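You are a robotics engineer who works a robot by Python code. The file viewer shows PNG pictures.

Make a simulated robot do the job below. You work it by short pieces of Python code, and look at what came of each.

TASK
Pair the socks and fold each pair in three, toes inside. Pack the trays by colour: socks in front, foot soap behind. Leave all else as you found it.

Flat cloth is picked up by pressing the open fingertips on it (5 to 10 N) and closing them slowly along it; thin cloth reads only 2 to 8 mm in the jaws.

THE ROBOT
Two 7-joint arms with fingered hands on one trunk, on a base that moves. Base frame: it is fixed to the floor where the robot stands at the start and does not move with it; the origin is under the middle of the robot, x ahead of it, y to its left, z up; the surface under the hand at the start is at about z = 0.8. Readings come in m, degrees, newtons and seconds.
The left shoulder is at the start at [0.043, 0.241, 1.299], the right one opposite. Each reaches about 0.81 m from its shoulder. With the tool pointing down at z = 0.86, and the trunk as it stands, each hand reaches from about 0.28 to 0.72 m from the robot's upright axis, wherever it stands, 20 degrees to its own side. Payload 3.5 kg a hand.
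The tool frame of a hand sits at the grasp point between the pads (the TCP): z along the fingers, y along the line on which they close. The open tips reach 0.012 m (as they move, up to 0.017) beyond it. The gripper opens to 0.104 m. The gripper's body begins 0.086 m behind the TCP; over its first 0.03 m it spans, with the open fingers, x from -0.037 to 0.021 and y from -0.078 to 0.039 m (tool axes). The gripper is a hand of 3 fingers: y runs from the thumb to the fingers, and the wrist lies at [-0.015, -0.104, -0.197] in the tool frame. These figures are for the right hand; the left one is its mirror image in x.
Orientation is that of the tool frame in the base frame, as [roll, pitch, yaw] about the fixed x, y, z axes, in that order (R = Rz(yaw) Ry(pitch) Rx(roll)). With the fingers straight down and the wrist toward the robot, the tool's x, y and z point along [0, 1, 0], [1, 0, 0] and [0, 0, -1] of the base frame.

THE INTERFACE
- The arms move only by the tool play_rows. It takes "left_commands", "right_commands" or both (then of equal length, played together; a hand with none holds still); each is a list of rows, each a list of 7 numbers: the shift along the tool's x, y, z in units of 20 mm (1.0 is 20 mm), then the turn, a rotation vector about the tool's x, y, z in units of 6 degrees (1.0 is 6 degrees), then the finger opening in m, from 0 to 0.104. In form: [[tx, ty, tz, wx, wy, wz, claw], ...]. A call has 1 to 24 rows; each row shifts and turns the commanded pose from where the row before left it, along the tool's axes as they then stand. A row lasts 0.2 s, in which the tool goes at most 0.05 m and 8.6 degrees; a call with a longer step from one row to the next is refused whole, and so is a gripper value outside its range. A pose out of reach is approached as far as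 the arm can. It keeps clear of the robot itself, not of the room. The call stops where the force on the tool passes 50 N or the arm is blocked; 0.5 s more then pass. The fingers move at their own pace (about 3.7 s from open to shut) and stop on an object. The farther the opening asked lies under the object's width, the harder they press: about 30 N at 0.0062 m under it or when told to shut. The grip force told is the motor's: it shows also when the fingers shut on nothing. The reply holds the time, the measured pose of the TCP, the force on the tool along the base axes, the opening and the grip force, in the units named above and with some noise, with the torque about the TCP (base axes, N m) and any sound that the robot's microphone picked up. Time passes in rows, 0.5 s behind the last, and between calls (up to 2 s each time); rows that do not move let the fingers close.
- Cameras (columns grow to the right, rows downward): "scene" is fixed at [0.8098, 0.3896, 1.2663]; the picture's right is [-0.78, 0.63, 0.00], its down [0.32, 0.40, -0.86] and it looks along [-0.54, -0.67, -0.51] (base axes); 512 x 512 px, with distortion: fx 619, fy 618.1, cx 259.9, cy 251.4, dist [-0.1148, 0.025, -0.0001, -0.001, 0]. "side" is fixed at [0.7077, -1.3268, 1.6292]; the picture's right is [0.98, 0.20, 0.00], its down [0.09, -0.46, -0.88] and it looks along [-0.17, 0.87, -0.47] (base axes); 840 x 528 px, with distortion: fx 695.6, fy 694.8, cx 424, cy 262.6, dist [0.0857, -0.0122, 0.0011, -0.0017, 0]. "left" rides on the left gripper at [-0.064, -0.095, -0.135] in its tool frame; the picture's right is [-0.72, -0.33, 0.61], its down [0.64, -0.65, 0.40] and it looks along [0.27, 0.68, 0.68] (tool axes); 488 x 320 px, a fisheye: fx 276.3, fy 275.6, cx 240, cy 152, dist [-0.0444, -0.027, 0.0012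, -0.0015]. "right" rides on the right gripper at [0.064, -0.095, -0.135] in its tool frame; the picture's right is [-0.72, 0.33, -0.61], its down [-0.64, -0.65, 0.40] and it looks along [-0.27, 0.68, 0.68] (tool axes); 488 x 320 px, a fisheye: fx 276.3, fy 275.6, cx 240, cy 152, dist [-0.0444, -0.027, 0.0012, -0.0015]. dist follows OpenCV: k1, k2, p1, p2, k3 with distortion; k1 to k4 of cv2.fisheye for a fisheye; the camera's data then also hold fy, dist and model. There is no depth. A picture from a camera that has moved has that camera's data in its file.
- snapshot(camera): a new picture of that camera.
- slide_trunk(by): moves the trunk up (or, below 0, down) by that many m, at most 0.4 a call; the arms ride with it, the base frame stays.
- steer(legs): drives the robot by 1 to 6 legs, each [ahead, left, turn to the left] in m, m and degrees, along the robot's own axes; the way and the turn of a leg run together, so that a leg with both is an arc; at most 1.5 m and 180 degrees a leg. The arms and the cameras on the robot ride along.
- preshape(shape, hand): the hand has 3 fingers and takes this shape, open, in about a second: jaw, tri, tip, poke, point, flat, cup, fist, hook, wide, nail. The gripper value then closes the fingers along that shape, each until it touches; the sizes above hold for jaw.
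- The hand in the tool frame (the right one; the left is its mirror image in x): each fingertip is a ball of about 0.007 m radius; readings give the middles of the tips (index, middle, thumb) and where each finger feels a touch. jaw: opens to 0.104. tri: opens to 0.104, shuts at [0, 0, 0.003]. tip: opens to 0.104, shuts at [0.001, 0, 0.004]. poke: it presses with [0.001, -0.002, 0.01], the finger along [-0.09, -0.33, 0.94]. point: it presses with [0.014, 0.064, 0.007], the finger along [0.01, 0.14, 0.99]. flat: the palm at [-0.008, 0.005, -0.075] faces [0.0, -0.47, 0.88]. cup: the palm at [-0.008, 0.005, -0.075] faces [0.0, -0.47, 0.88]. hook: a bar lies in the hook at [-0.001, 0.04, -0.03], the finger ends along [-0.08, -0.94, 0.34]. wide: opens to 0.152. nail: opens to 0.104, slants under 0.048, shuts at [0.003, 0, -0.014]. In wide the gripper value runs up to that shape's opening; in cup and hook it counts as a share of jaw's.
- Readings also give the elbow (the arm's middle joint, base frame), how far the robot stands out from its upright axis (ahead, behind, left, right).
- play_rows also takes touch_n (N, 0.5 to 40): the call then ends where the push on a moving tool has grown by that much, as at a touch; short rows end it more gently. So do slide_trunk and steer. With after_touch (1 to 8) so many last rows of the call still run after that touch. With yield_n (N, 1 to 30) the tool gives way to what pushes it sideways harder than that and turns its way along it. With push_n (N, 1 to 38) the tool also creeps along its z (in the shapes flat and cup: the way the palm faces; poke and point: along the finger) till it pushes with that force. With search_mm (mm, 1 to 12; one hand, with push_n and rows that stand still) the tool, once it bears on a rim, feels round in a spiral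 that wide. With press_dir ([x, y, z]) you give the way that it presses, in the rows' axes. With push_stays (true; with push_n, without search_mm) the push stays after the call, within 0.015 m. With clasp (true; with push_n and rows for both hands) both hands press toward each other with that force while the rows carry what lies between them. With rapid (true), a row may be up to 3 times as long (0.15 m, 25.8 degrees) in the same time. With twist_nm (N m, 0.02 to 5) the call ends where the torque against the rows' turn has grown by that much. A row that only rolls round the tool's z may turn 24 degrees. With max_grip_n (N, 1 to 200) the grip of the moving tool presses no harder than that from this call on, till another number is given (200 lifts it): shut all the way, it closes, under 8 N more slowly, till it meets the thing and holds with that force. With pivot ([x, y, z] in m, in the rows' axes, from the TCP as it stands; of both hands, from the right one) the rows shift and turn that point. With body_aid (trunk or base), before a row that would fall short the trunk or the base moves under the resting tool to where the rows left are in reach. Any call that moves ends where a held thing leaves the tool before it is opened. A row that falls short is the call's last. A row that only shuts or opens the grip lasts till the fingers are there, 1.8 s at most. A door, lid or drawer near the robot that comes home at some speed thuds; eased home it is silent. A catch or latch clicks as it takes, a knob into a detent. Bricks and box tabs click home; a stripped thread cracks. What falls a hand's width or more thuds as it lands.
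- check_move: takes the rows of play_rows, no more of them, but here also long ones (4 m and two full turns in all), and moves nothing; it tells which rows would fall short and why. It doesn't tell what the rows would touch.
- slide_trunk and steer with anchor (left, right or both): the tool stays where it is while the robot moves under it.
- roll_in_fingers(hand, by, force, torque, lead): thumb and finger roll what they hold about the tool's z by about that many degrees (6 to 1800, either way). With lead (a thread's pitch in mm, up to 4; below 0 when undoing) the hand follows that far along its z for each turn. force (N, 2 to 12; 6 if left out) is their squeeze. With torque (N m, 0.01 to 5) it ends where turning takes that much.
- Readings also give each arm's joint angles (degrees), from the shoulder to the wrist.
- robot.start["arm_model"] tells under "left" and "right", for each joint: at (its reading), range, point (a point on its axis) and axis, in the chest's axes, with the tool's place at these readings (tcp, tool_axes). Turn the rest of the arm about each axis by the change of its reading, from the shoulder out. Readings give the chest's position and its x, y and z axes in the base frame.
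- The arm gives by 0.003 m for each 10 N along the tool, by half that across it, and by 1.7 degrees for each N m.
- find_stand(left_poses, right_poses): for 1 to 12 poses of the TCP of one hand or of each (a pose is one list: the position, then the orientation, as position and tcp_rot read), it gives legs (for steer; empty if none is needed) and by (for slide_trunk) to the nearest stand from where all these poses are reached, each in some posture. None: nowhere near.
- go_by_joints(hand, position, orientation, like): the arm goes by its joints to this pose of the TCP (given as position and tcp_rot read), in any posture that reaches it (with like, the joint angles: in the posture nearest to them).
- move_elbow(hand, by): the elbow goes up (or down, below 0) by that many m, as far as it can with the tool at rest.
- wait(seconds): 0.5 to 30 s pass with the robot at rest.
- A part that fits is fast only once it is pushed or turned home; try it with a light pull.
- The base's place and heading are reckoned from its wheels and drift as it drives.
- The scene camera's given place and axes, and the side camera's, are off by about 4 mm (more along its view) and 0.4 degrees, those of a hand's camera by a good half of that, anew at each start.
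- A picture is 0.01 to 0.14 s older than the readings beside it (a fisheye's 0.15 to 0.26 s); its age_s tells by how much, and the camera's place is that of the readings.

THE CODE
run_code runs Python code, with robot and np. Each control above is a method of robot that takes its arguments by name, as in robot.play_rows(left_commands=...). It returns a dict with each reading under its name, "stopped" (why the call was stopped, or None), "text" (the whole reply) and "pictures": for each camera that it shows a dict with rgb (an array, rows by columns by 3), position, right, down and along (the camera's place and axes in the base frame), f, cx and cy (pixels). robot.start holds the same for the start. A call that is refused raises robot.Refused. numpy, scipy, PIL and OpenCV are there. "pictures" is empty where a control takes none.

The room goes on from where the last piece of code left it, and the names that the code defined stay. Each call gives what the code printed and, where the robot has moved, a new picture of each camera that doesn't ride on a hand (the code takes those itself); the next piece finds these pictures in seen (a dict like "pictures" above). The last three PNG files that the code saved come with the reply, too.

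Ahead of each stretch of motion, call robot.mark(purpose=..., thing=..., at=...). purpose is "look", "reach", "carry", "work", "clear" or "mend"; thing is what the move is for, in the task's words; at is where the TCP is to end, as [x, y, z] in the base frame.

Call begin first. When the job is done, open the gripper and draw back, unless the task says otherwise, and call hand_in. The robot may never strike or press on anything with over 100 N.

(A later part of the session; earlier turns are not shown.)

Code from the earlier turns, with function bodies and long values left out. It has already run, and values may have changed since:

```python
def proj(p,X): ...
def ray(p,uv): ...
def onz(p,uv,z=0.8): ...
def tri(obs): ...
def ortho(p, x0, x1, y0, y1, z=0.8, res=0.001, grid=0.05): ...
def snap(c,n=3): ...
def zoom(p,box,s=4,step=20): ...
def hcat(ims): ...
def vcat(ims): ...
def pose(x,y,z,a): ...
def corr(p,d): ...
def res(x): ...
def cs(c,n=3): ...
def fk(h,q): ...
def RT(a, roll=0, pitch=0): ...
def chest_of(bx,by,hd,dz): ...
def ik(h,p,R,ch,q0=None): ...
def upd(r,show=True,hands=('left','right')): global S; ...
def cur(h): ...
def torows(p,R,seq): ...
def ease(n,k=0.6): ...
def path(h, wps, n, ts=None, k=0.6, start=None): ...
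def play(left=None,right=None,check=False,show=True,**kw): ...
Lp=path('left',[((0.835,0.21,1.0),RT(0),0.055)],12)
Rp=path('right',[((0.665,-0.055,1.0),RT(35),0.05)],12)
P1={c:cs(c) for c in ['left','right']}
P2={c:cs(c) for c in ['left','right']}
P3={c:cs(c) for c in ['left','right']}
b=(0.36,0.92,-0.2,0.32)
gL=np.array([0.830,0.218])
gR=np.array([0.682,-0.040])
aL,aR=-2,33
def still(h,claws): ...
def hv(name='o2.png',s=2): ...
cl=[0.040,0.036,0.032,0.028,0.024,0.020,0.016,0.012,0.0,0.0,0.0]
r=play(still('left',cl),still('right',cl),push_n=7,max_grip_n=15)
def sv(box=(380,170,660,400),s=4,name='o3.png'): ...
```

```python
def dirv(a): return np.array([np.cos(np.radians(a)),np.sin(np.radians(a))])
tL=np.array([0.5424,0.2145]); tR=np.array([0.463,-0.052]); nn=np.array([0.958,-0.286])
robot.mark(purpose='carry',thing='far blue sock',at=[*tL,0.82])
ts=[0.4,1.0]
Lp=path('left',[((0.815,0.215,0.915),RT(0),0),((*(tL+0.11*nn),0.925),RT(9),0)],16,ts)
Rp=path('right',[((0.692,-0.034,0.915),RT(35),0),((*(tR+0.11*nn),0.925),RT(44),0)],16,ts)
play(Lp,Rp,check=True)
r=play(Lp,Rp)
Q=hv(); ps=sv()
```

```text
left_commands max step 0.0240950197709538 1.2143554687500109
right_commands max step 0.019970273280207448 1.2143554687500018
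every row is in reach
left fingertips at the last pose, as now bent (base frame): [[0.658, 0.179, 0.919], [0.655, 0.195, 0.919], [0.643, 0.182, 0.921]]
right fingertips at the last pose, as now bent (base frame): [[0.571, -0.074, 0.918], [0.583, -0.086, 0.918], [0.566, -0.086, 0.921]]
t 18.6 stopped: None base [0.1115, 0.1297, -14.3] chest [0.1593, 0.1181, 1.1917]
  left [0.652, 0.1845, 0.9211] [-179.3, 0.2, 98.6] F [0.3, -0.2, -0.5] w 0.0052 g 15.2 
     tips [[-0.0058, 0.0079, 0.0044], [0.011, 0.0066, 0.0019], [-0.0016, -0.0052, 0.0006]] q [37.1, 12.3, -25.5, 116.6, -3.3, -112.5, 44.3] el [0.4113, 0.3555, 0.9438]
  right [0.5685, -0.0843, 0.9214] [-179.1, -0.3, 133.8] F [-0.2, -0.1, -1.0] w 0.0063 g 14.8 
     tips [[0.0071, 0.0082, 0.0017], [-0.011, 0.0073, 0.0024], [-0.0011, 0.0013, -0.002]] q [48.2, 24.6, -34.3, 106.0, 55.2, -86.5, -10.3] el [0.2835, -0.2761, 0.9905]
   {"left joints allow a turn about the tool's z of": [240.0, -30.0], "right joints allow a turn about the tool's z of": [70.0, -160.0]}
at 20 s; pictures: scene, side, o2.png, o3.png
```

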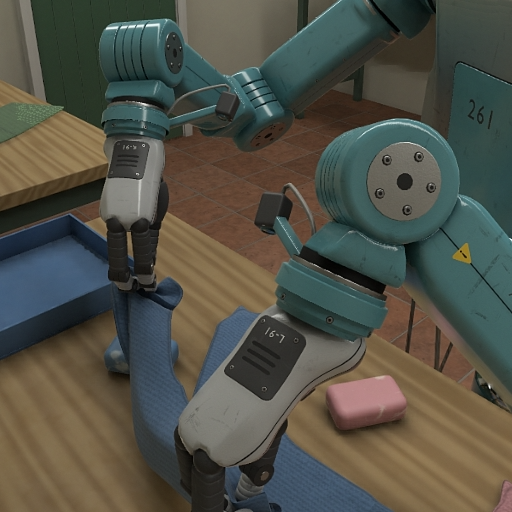

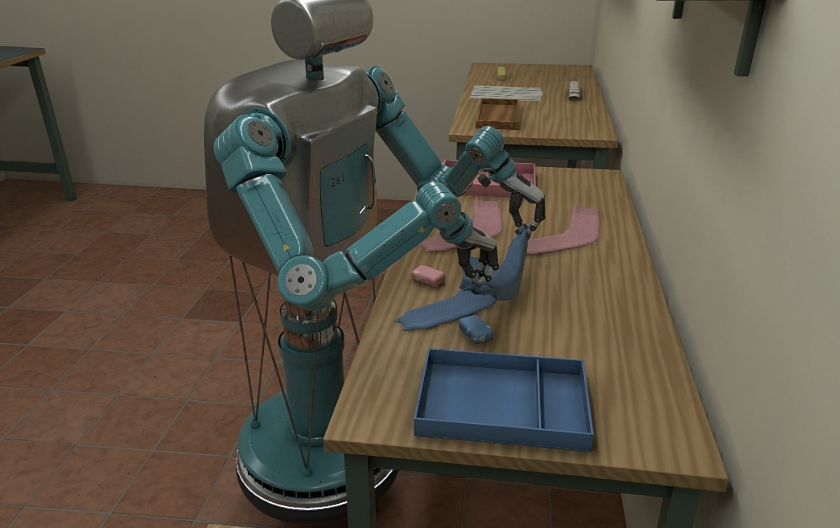

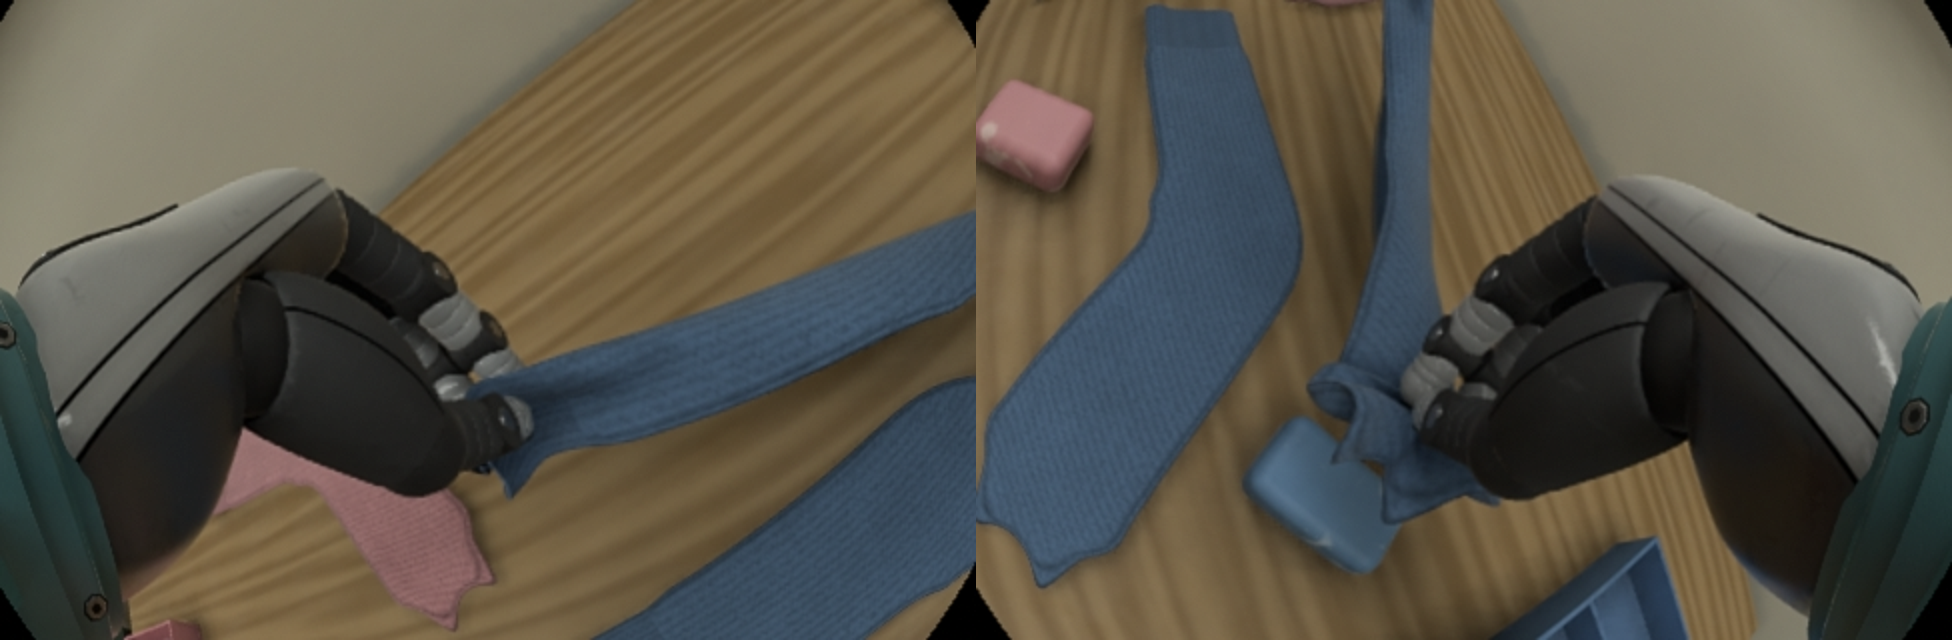

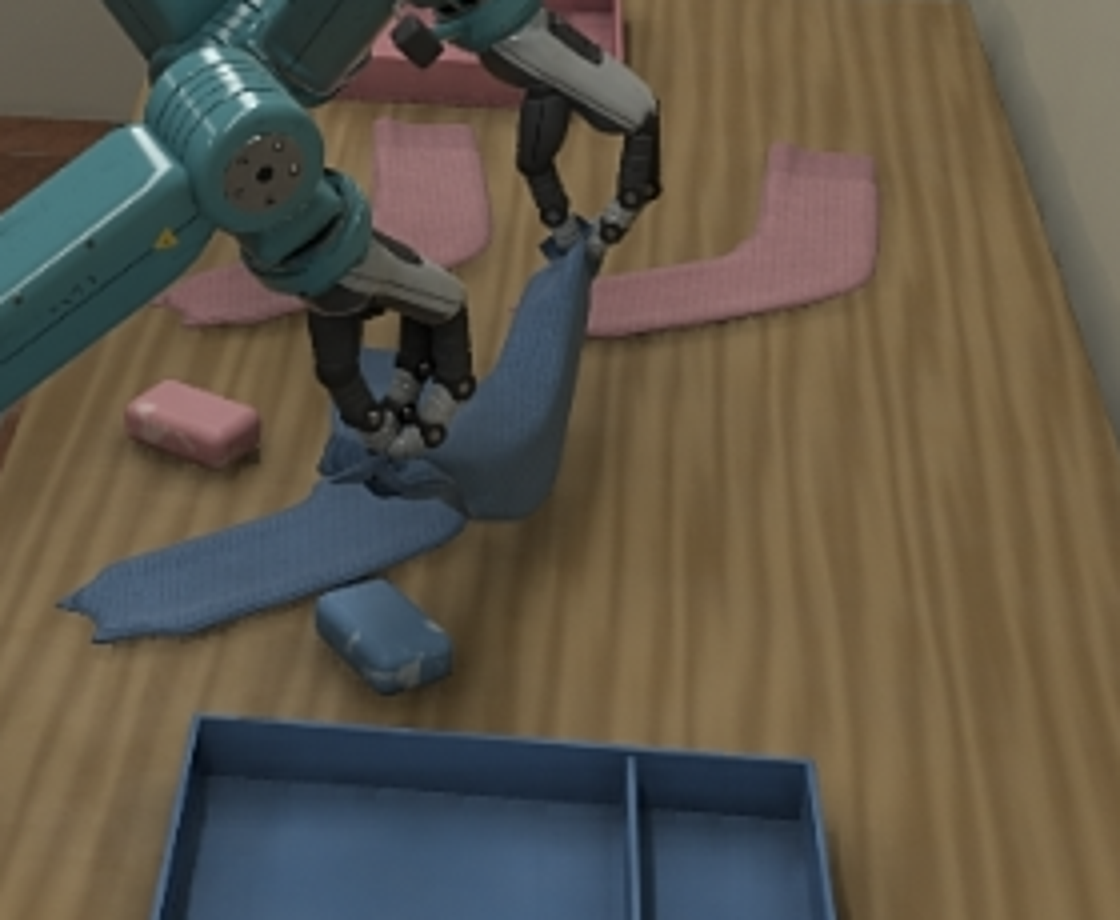

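```python
sc=cs('scene')
for z in [0.805,0.82,0.835,0.85]: print(z,onz(ps,(510,299.3),z).round(3),onz(sc,(134,436),z).round(3))
```

```text
0.805 [[0.637 0.052 0.805]] [[ 0.637 -0.014  0.805]]
0.82 [[0.638 0.027 0.82 ]] [[ 0.642 -0.001  0.82 ]]
0.835 [[0.639 0.002 0.835]] [[0.648 0.013 0.835]]
0.85 [[ 0.64  -0.023  0.85 ]] [[0.653 0.026 0.85 ]]
at 22 s; pictures: none, as the robot has not moved
```

```python
robot.mark(purpose='carry',thing='far blue sock',at=[*tL,0.822])
arc=[(0.078,0.90),(0.033,0.868),(0.006,0.84),(0,0.823)]
Lp=path('left',[((*(tL+o*nn),z),RT(9),0) for o,z in arc],11)
Rp=path('right',[((*(tR+o*nn),z),RT(44),0) for o,z in arc],11)
play(Lp,Rp,check=True)
r=play(Lp,Rp)
Q=hv(); ps=sv()
b=(0.36,0.68,-0.18,0.3)
def quad(Q,b,z=0.807,name='o1.png',res=0.0007):
    Q=dict(Q); Q['side']=cs('side'); Q['scene']=cs('scene')
    vcat([hcat([ortho(Q[c],*b,z=z,res=res) for c in cc]) for cc in (['left','right'],['side','scene'])]).save(name)
quad(Q,b)
```

```text
left_commands max step 0.01817659777164806 0.2882204594630547
right_commands max step 0.017817440877748617 0.3529494088517713
every row is in reach
left fingertips at the last pose, as now bent (base frame): [[0.548, 0.209, 0.819], [0.544, 0.225, 0.821], [0.534, 0.212, 0.822]]
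right fingertips at the last pose, as now bent (base frame): [[0.464, -0.042, 0.82], [0.476, -0.056, 0.82], [0.464, -0.053, 0.823]]
t 25.4 stopped: None base [0.1115, 0.1297, -14.3] chest [0.1591, 0.118, 1.1916]
  left [0.5406, 0.2141, 0.8235] [179.8, -0.6, 99.1] F [0.4, 0.2, 0.5] w 0.0052 g 15.0 
     tips [[-0.0058, 0.0079, 0.0044], [0.011, 0.0066, 0.0019], [-0.0016, -0.0052, 0.0006]] q [10.5, 20.4, -32.9, 131.8, -14.0, -103.0, 55.0] el [0.299, 0.4236, 0.9002]
  right [0.4624, -0.0515, 0.8217] [179.8, 0.2, 134.1] F [0.1, 0.0, 0.3] w 0.0063 g 14.8 
     tips [[0.0071, 0.0082, 0.0017], [-0.011, 0.0073, 0.0024], [-0.0006, 0.0019, -0.001]] q [24.0, 32.6, -38.7, 123.5, 42.0, -74.0, -6.3] el [0.1761, -0.2873, 0.9416]
   {"left joints allow a turn about the tool's z of": [280.0, -30.0], "right joints allow a turn about the tool's z of": [90.0, -200.0]}
at 25 s; pictures: scene, side, o2.png, o3.png, o1.png
```

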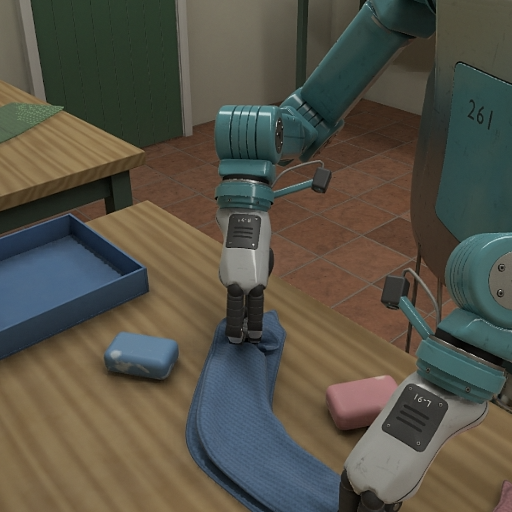

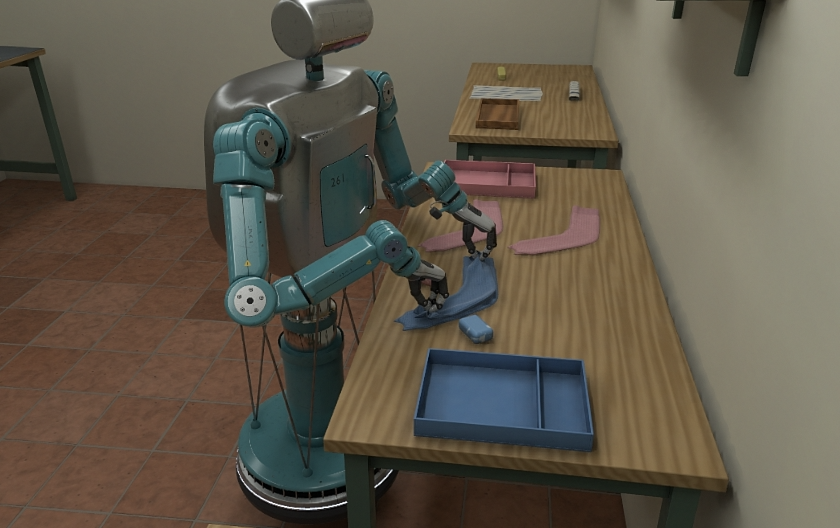

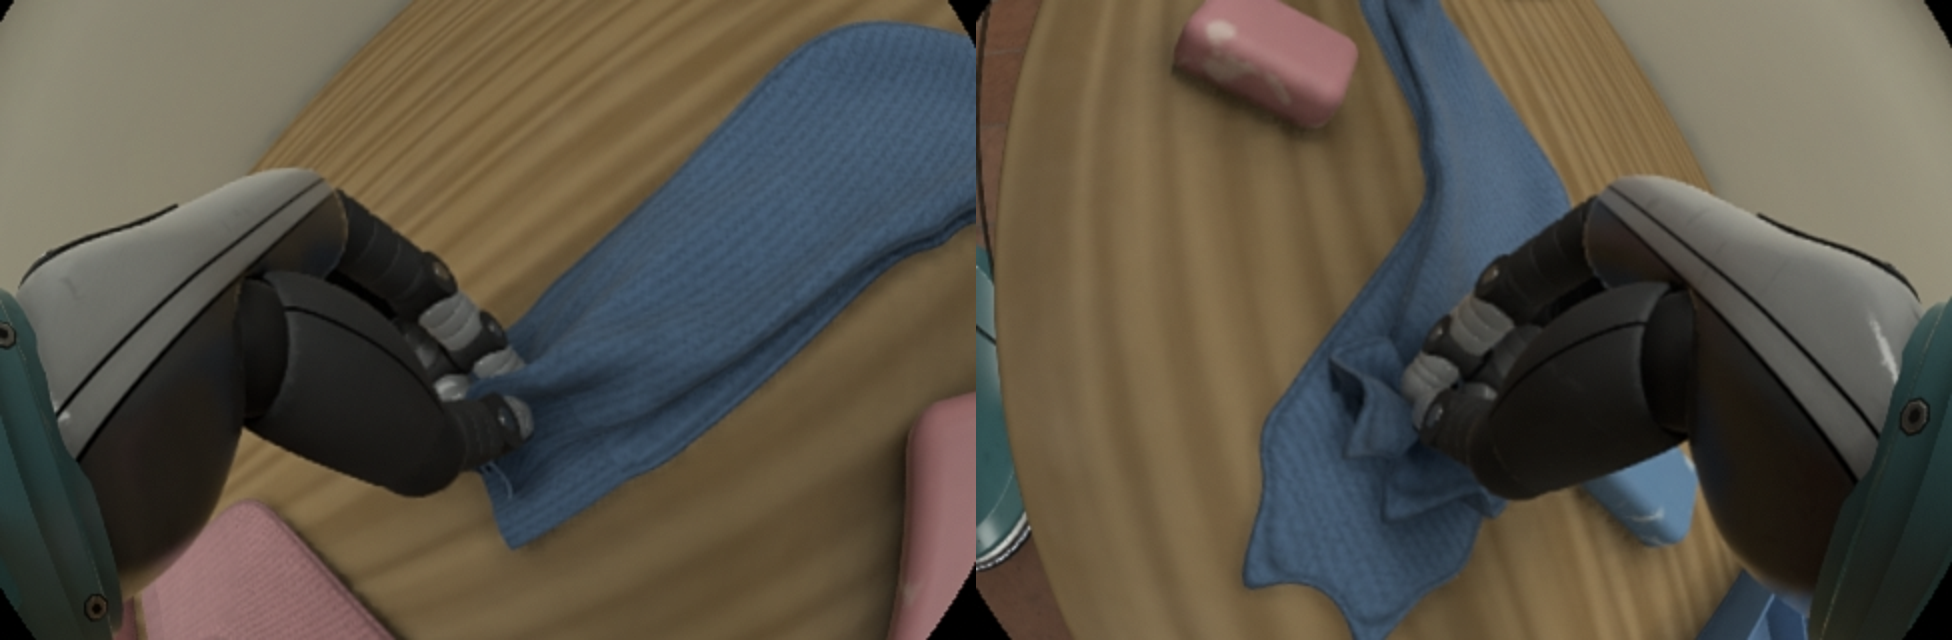

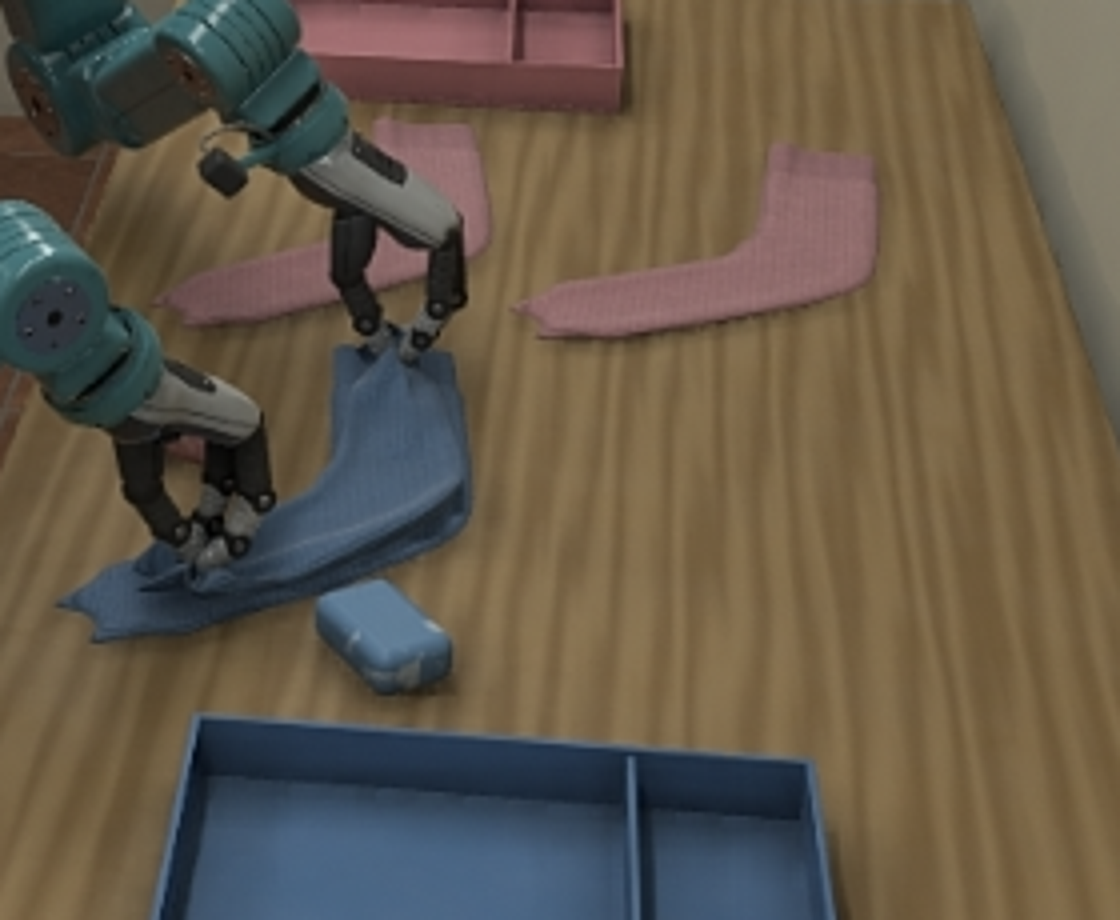

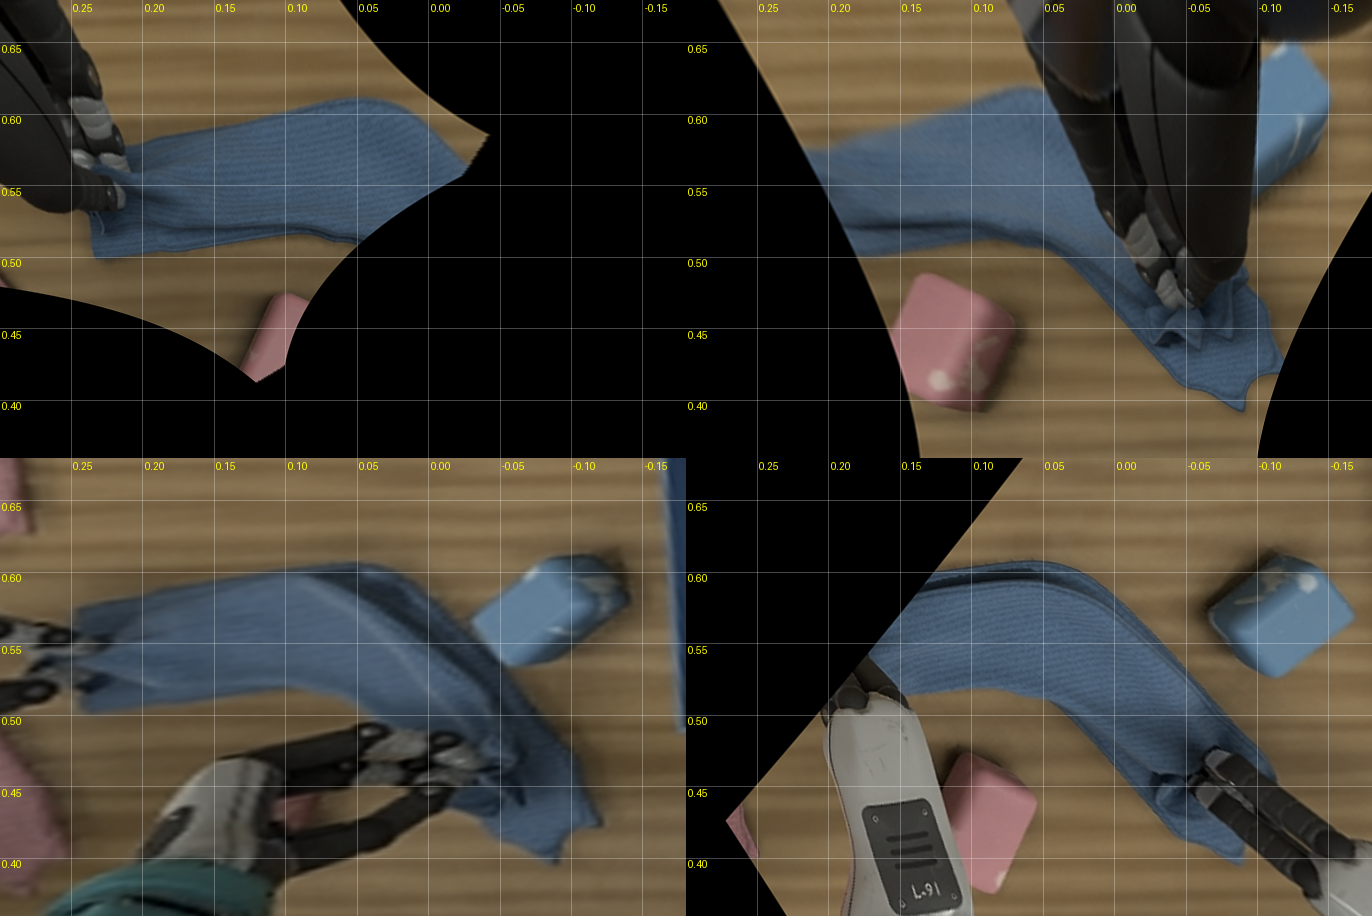

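```python
robot.mark(purpose='clear',thing='blue socks',at=[*tL,0.819])
Lp=path('left',[((*tL,0.819),RT(9),0.012),((*tL,0.819),RT(9),0.046)],10,[0.2,1],k=0)
Rp=path('right',[((*tR,0.819),RT(44),0.012),((*tR,0.819),RT(44),0.021),((*(tR-0.019*dirv(44)),0.819),RT(44),0.046)],10,[0.2,0.4,1],k=0)
r=play(Lp,Rp)
Q=hv(); ps=sv(); quad(Q,b)
```

```text
t 28.6 stopped: None base [0.1115, 0.1297, -14.3] chest [0.1591, 0.1181, 1.1916]
  left [0.5425, 0.2147, 0.8183] [179.9, 0.3, 99.1] F [-0.1, 0.5, 0.2] w 0.0438 g 0.1 
     tips [[-0.0058, 0.0301, 0.005], [0.0113, 0.0301, 0.0038], [-0.0006, -0.03, 0.0029]] q [9.9, 20.7, -32.2, 131.2, -13.3, -101.2, 55.5] el [0.2957, 0.4257, 0.9015]
  right [0.4489, -0.0667, 0.8199] [179.8, 0.2, 134.1] F [0.3, -0.8, 0.9] w 0.0446 g 0.1 
     tips [[0.0059, 0.0301, 0.0042], [-0.0116, 0.0306, 0.0043], [0.0, -0.0314, 0.0029]] q [21.4, 36.1, -37.1, 125.8, 43.5, -72.3, -7.0] el [0.156, -0.2995, 0.9461]
   {"left joints allow a turn about the tool's z of": [280.0, -40.0], "right joints allow a turn about the tool's z of": [100.0, -210.0]}
at 29 s; pictures: scene, side, o2.png, o3.png, o1.png
```

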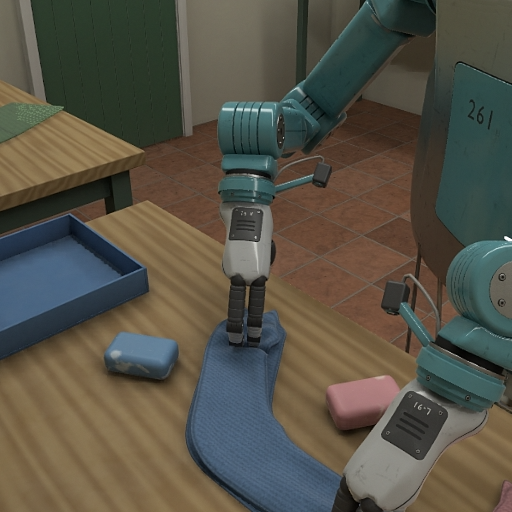

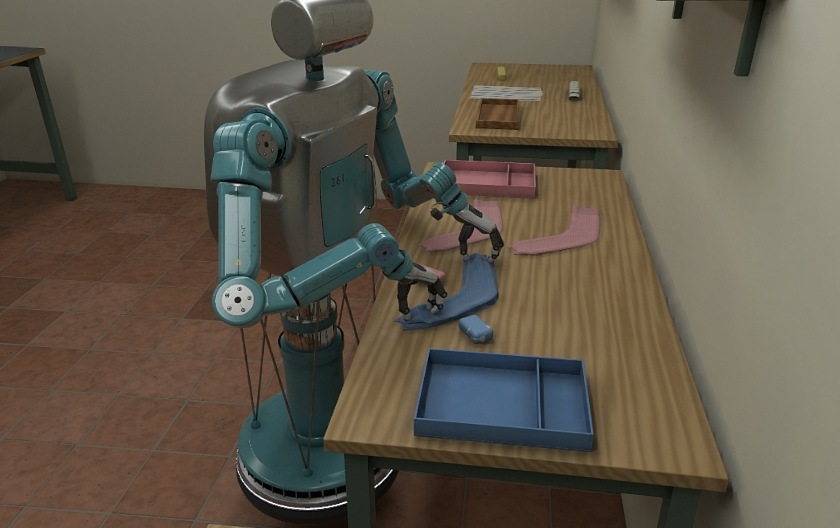

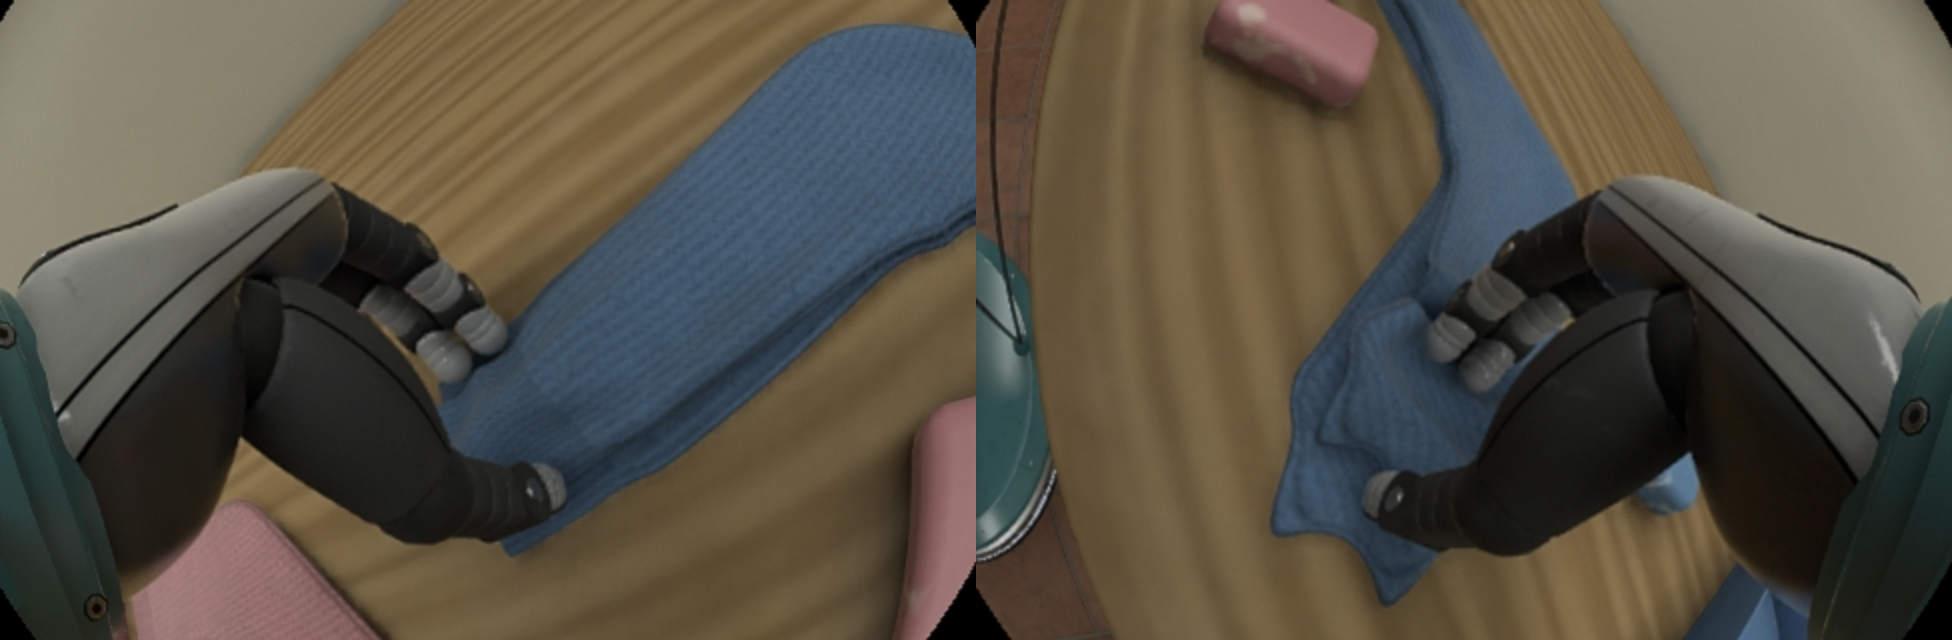

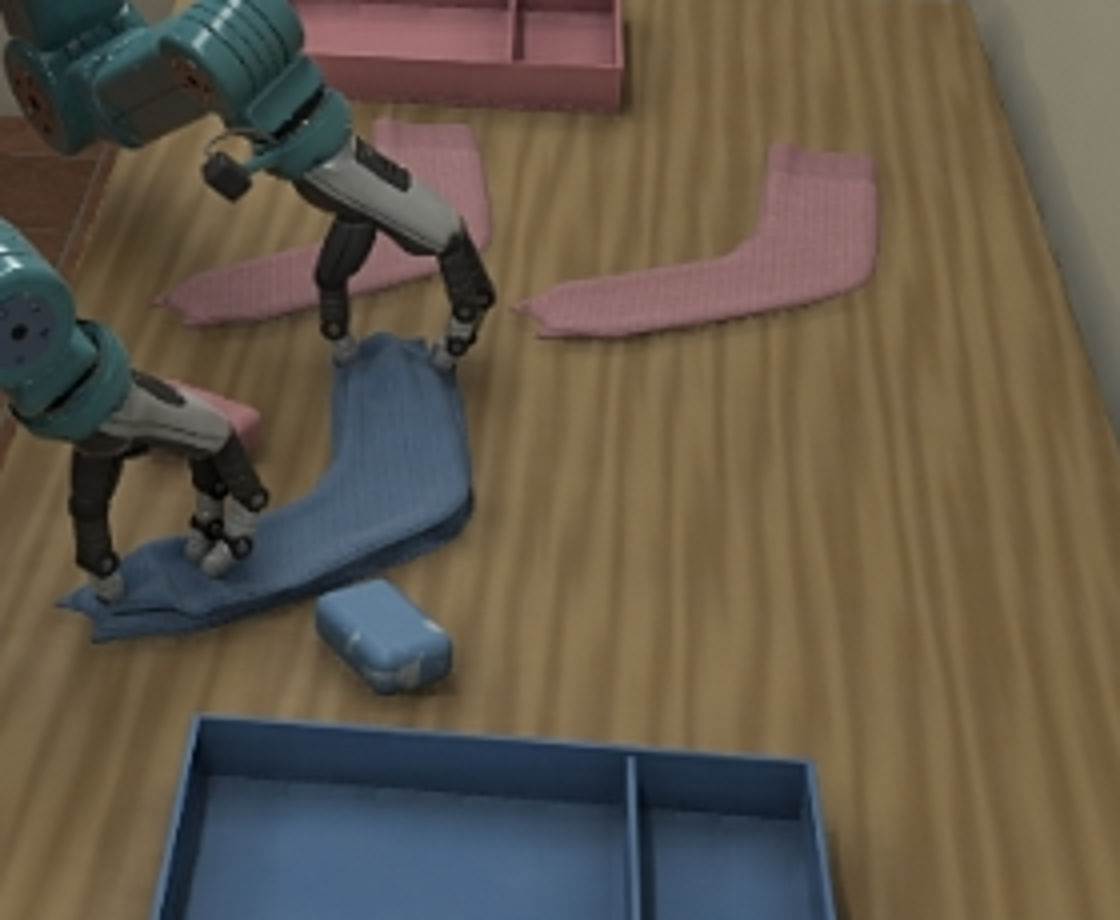

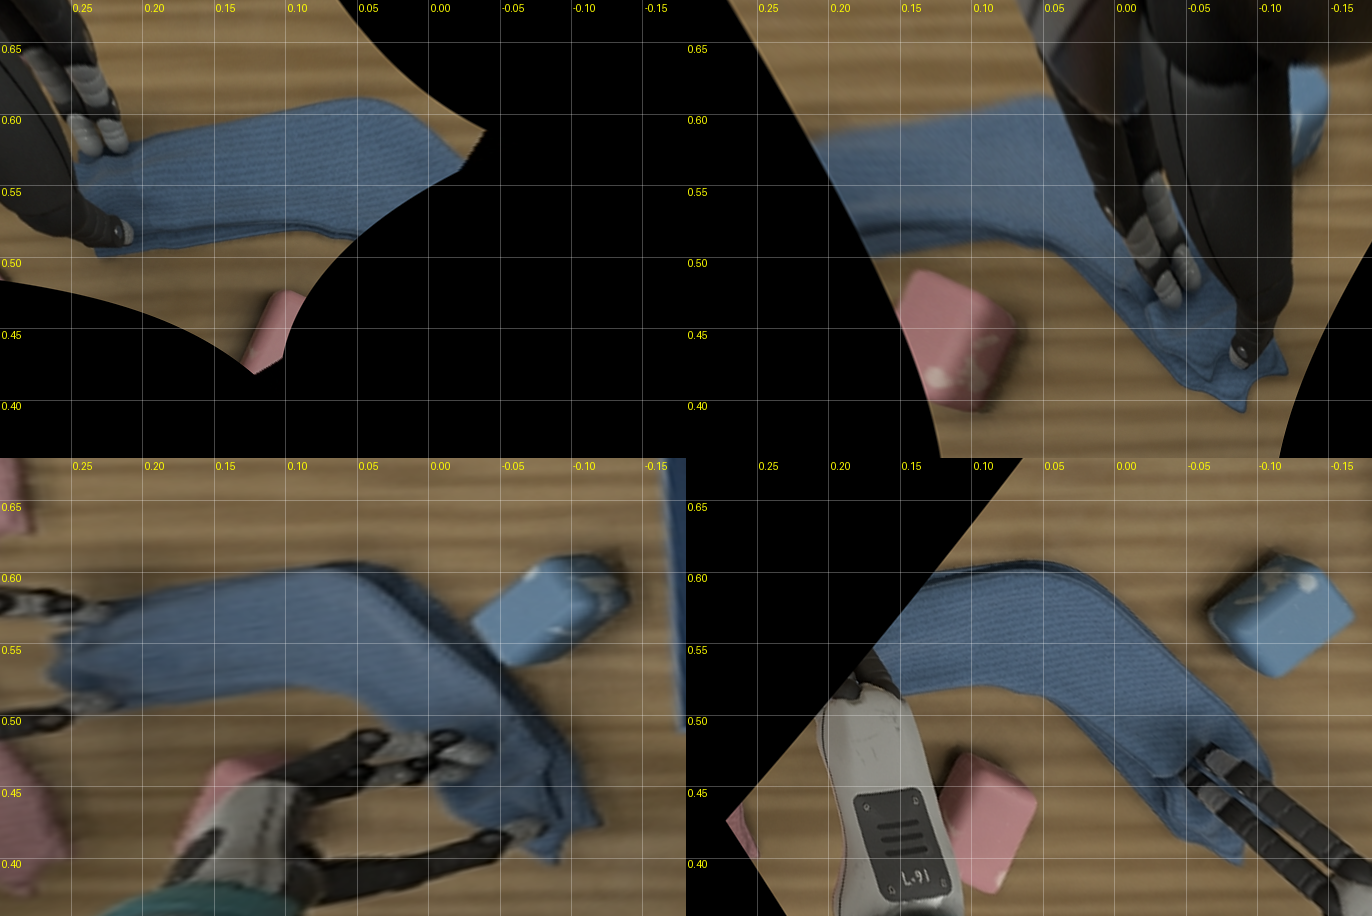

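```python
def chk(left=None,right=None):
    a={}
    if left is not None: a['left_commands']=torows(*cur('left'),left)
    if right is not None: a['right_commands']=torows(*cur('right'),right)
    t=robot.check_move(**a)['text']; print('\n'.join(l for l in t.split('\n') if 'fingertips' not in l))
Lw=[((0.545,0.22,0.87),RT(9),.05)]+[((0.60,0.46,0.89),RT(0),.05)]*5
for r0,r1 in [(0,0),(0,-20),(15,-35)]:
    Rw=[((0.45,-0.07,0.865),RT(40),.05),((0.44,-0.078,0.865),RT(-46,r0),.05),((0.44,-0.078,0.812),RT(-46,r0),.05),((0.46,-0.06,0.88),RT(-42,r0*.5),.05),((0.51,0.0,0.91),RT(-32,r1*.7),.05),((0.545,0.07,0.845),RT(-23,r1),.05)]
    print(r0,r1); chk(Lw,Rw)
print('left does toe')
Rw=[((0.45,-0.07,0.865),RT(40),.05)]+[((0.45,-0.33,0.92),RT(10),.05)]*5
Lw=[((0.545,0.22,0.87),RT(9),.05),((0.44,-0.078,0.865),RT(-46),.05),((0.44,-0.078,0.812),RT(-46),.05),((0.46,-0.06,0.88),RT(-42,-20),.05),((0.51,0.0,0.91),RT(-32,-40),.05),((0.545,0.07,0.845),RT(-23,-50),.05)]
chk(Lw,Rw)
```

```text
0 0
every row is in reach
0 -20
every row is in reach
15 -35
every row is in reach
left does toe
every row is in reach
at 29 s; pictures: scene, side
```

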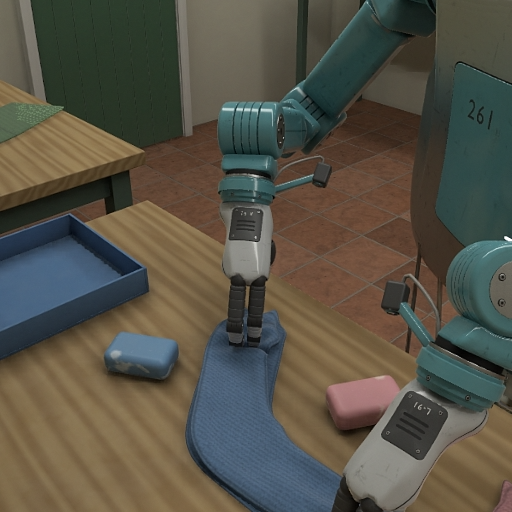

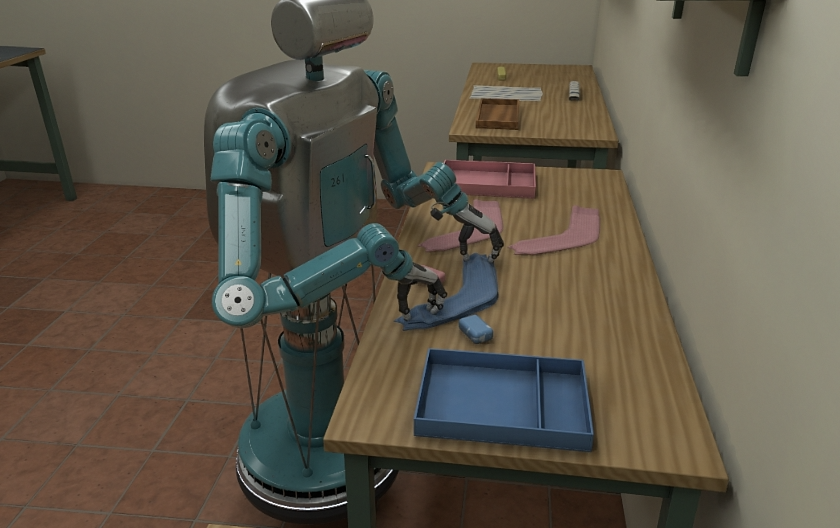

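```python
robot.mark(purpose='reach',thing='toes of the blue socks',at=[0.44,-0.078,0.812])
n=15
Lp=path('left',[((0.544,0.218,0.85),RT(9),.055),((0.59,0.43,0.89),RT(-5),.085)],n,[0.22,1],k=0.3)
Rp=path('right',[((0.449,-0.067,0.85),RT(36),.055),((0.44,-0.077,0.855),RT(-46),.085)],n,[0.2,1],k=0.3)
play(Lp,Rp,check=True)
r=play(Lp,Rp)
Q=hv(); ps=sv(); quad(Q,b)
```

```text
left_commands max step 0.026734666218966762 1.3752706552706586
right_commands max step 0.01083500364159558 7.853777777777786
every row is in reach
left fingertips at the last pose, as now bent (base frame): [[0.617, 0.42, 0.886], [0.619, 0.437, 0.886], [0.558, 0.432, 0.887]]
right fingertips at the last pose, as now bent (base frame): [[0.466, -0.094, 0.85], [0.454, -0.106, 0.85], [0.42, -0.055, 0.851]]
t 32.7 stopped: None base [0.1115, 0.1297, -14.3] chest [0.159, 0.1181, 1.1919]
  left [0.5896, 0.4276, 0.8894] [-180.0, 0.2, 85.2] F [-0.7, -0.2, 0.1] w 0.0859 g 0.1 
     tips [[-0.007, 0.0502, 0.0043], [0.011, 0.0491, 0.0044], [0.0002, -0.0514, 0.0033]] q [-10.2, 44.2, 22.5, 132.1, 38.5, -81.9, 24.2] el [0.2527, 0.568, 0.9826]
  right [0.441, -0.0774, 0.8548] [-179.5, 0.4, 44.0] F [-0.4, 0.7, -0.8] w 0.0863 g 0.0 
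     tips [[0.006, 0.0487, 0.004], [-0.012, 0.0494, 0.0048], [-0.0006, -0.0518, 0.0028]] q [11.7, 1.7, -40.4, 130.4, -34.7, -115.4, 52.2] el [0.163, -0.1208, 0.8902]
   {"left joints allow a turn about the tool's z of": [220.0, -50.0], "right joints allow a turn about the tool's z of": [0.0, -300.0]}
at 33 s; pictures: scene, side, o2.png, o3.png, o1.png
```

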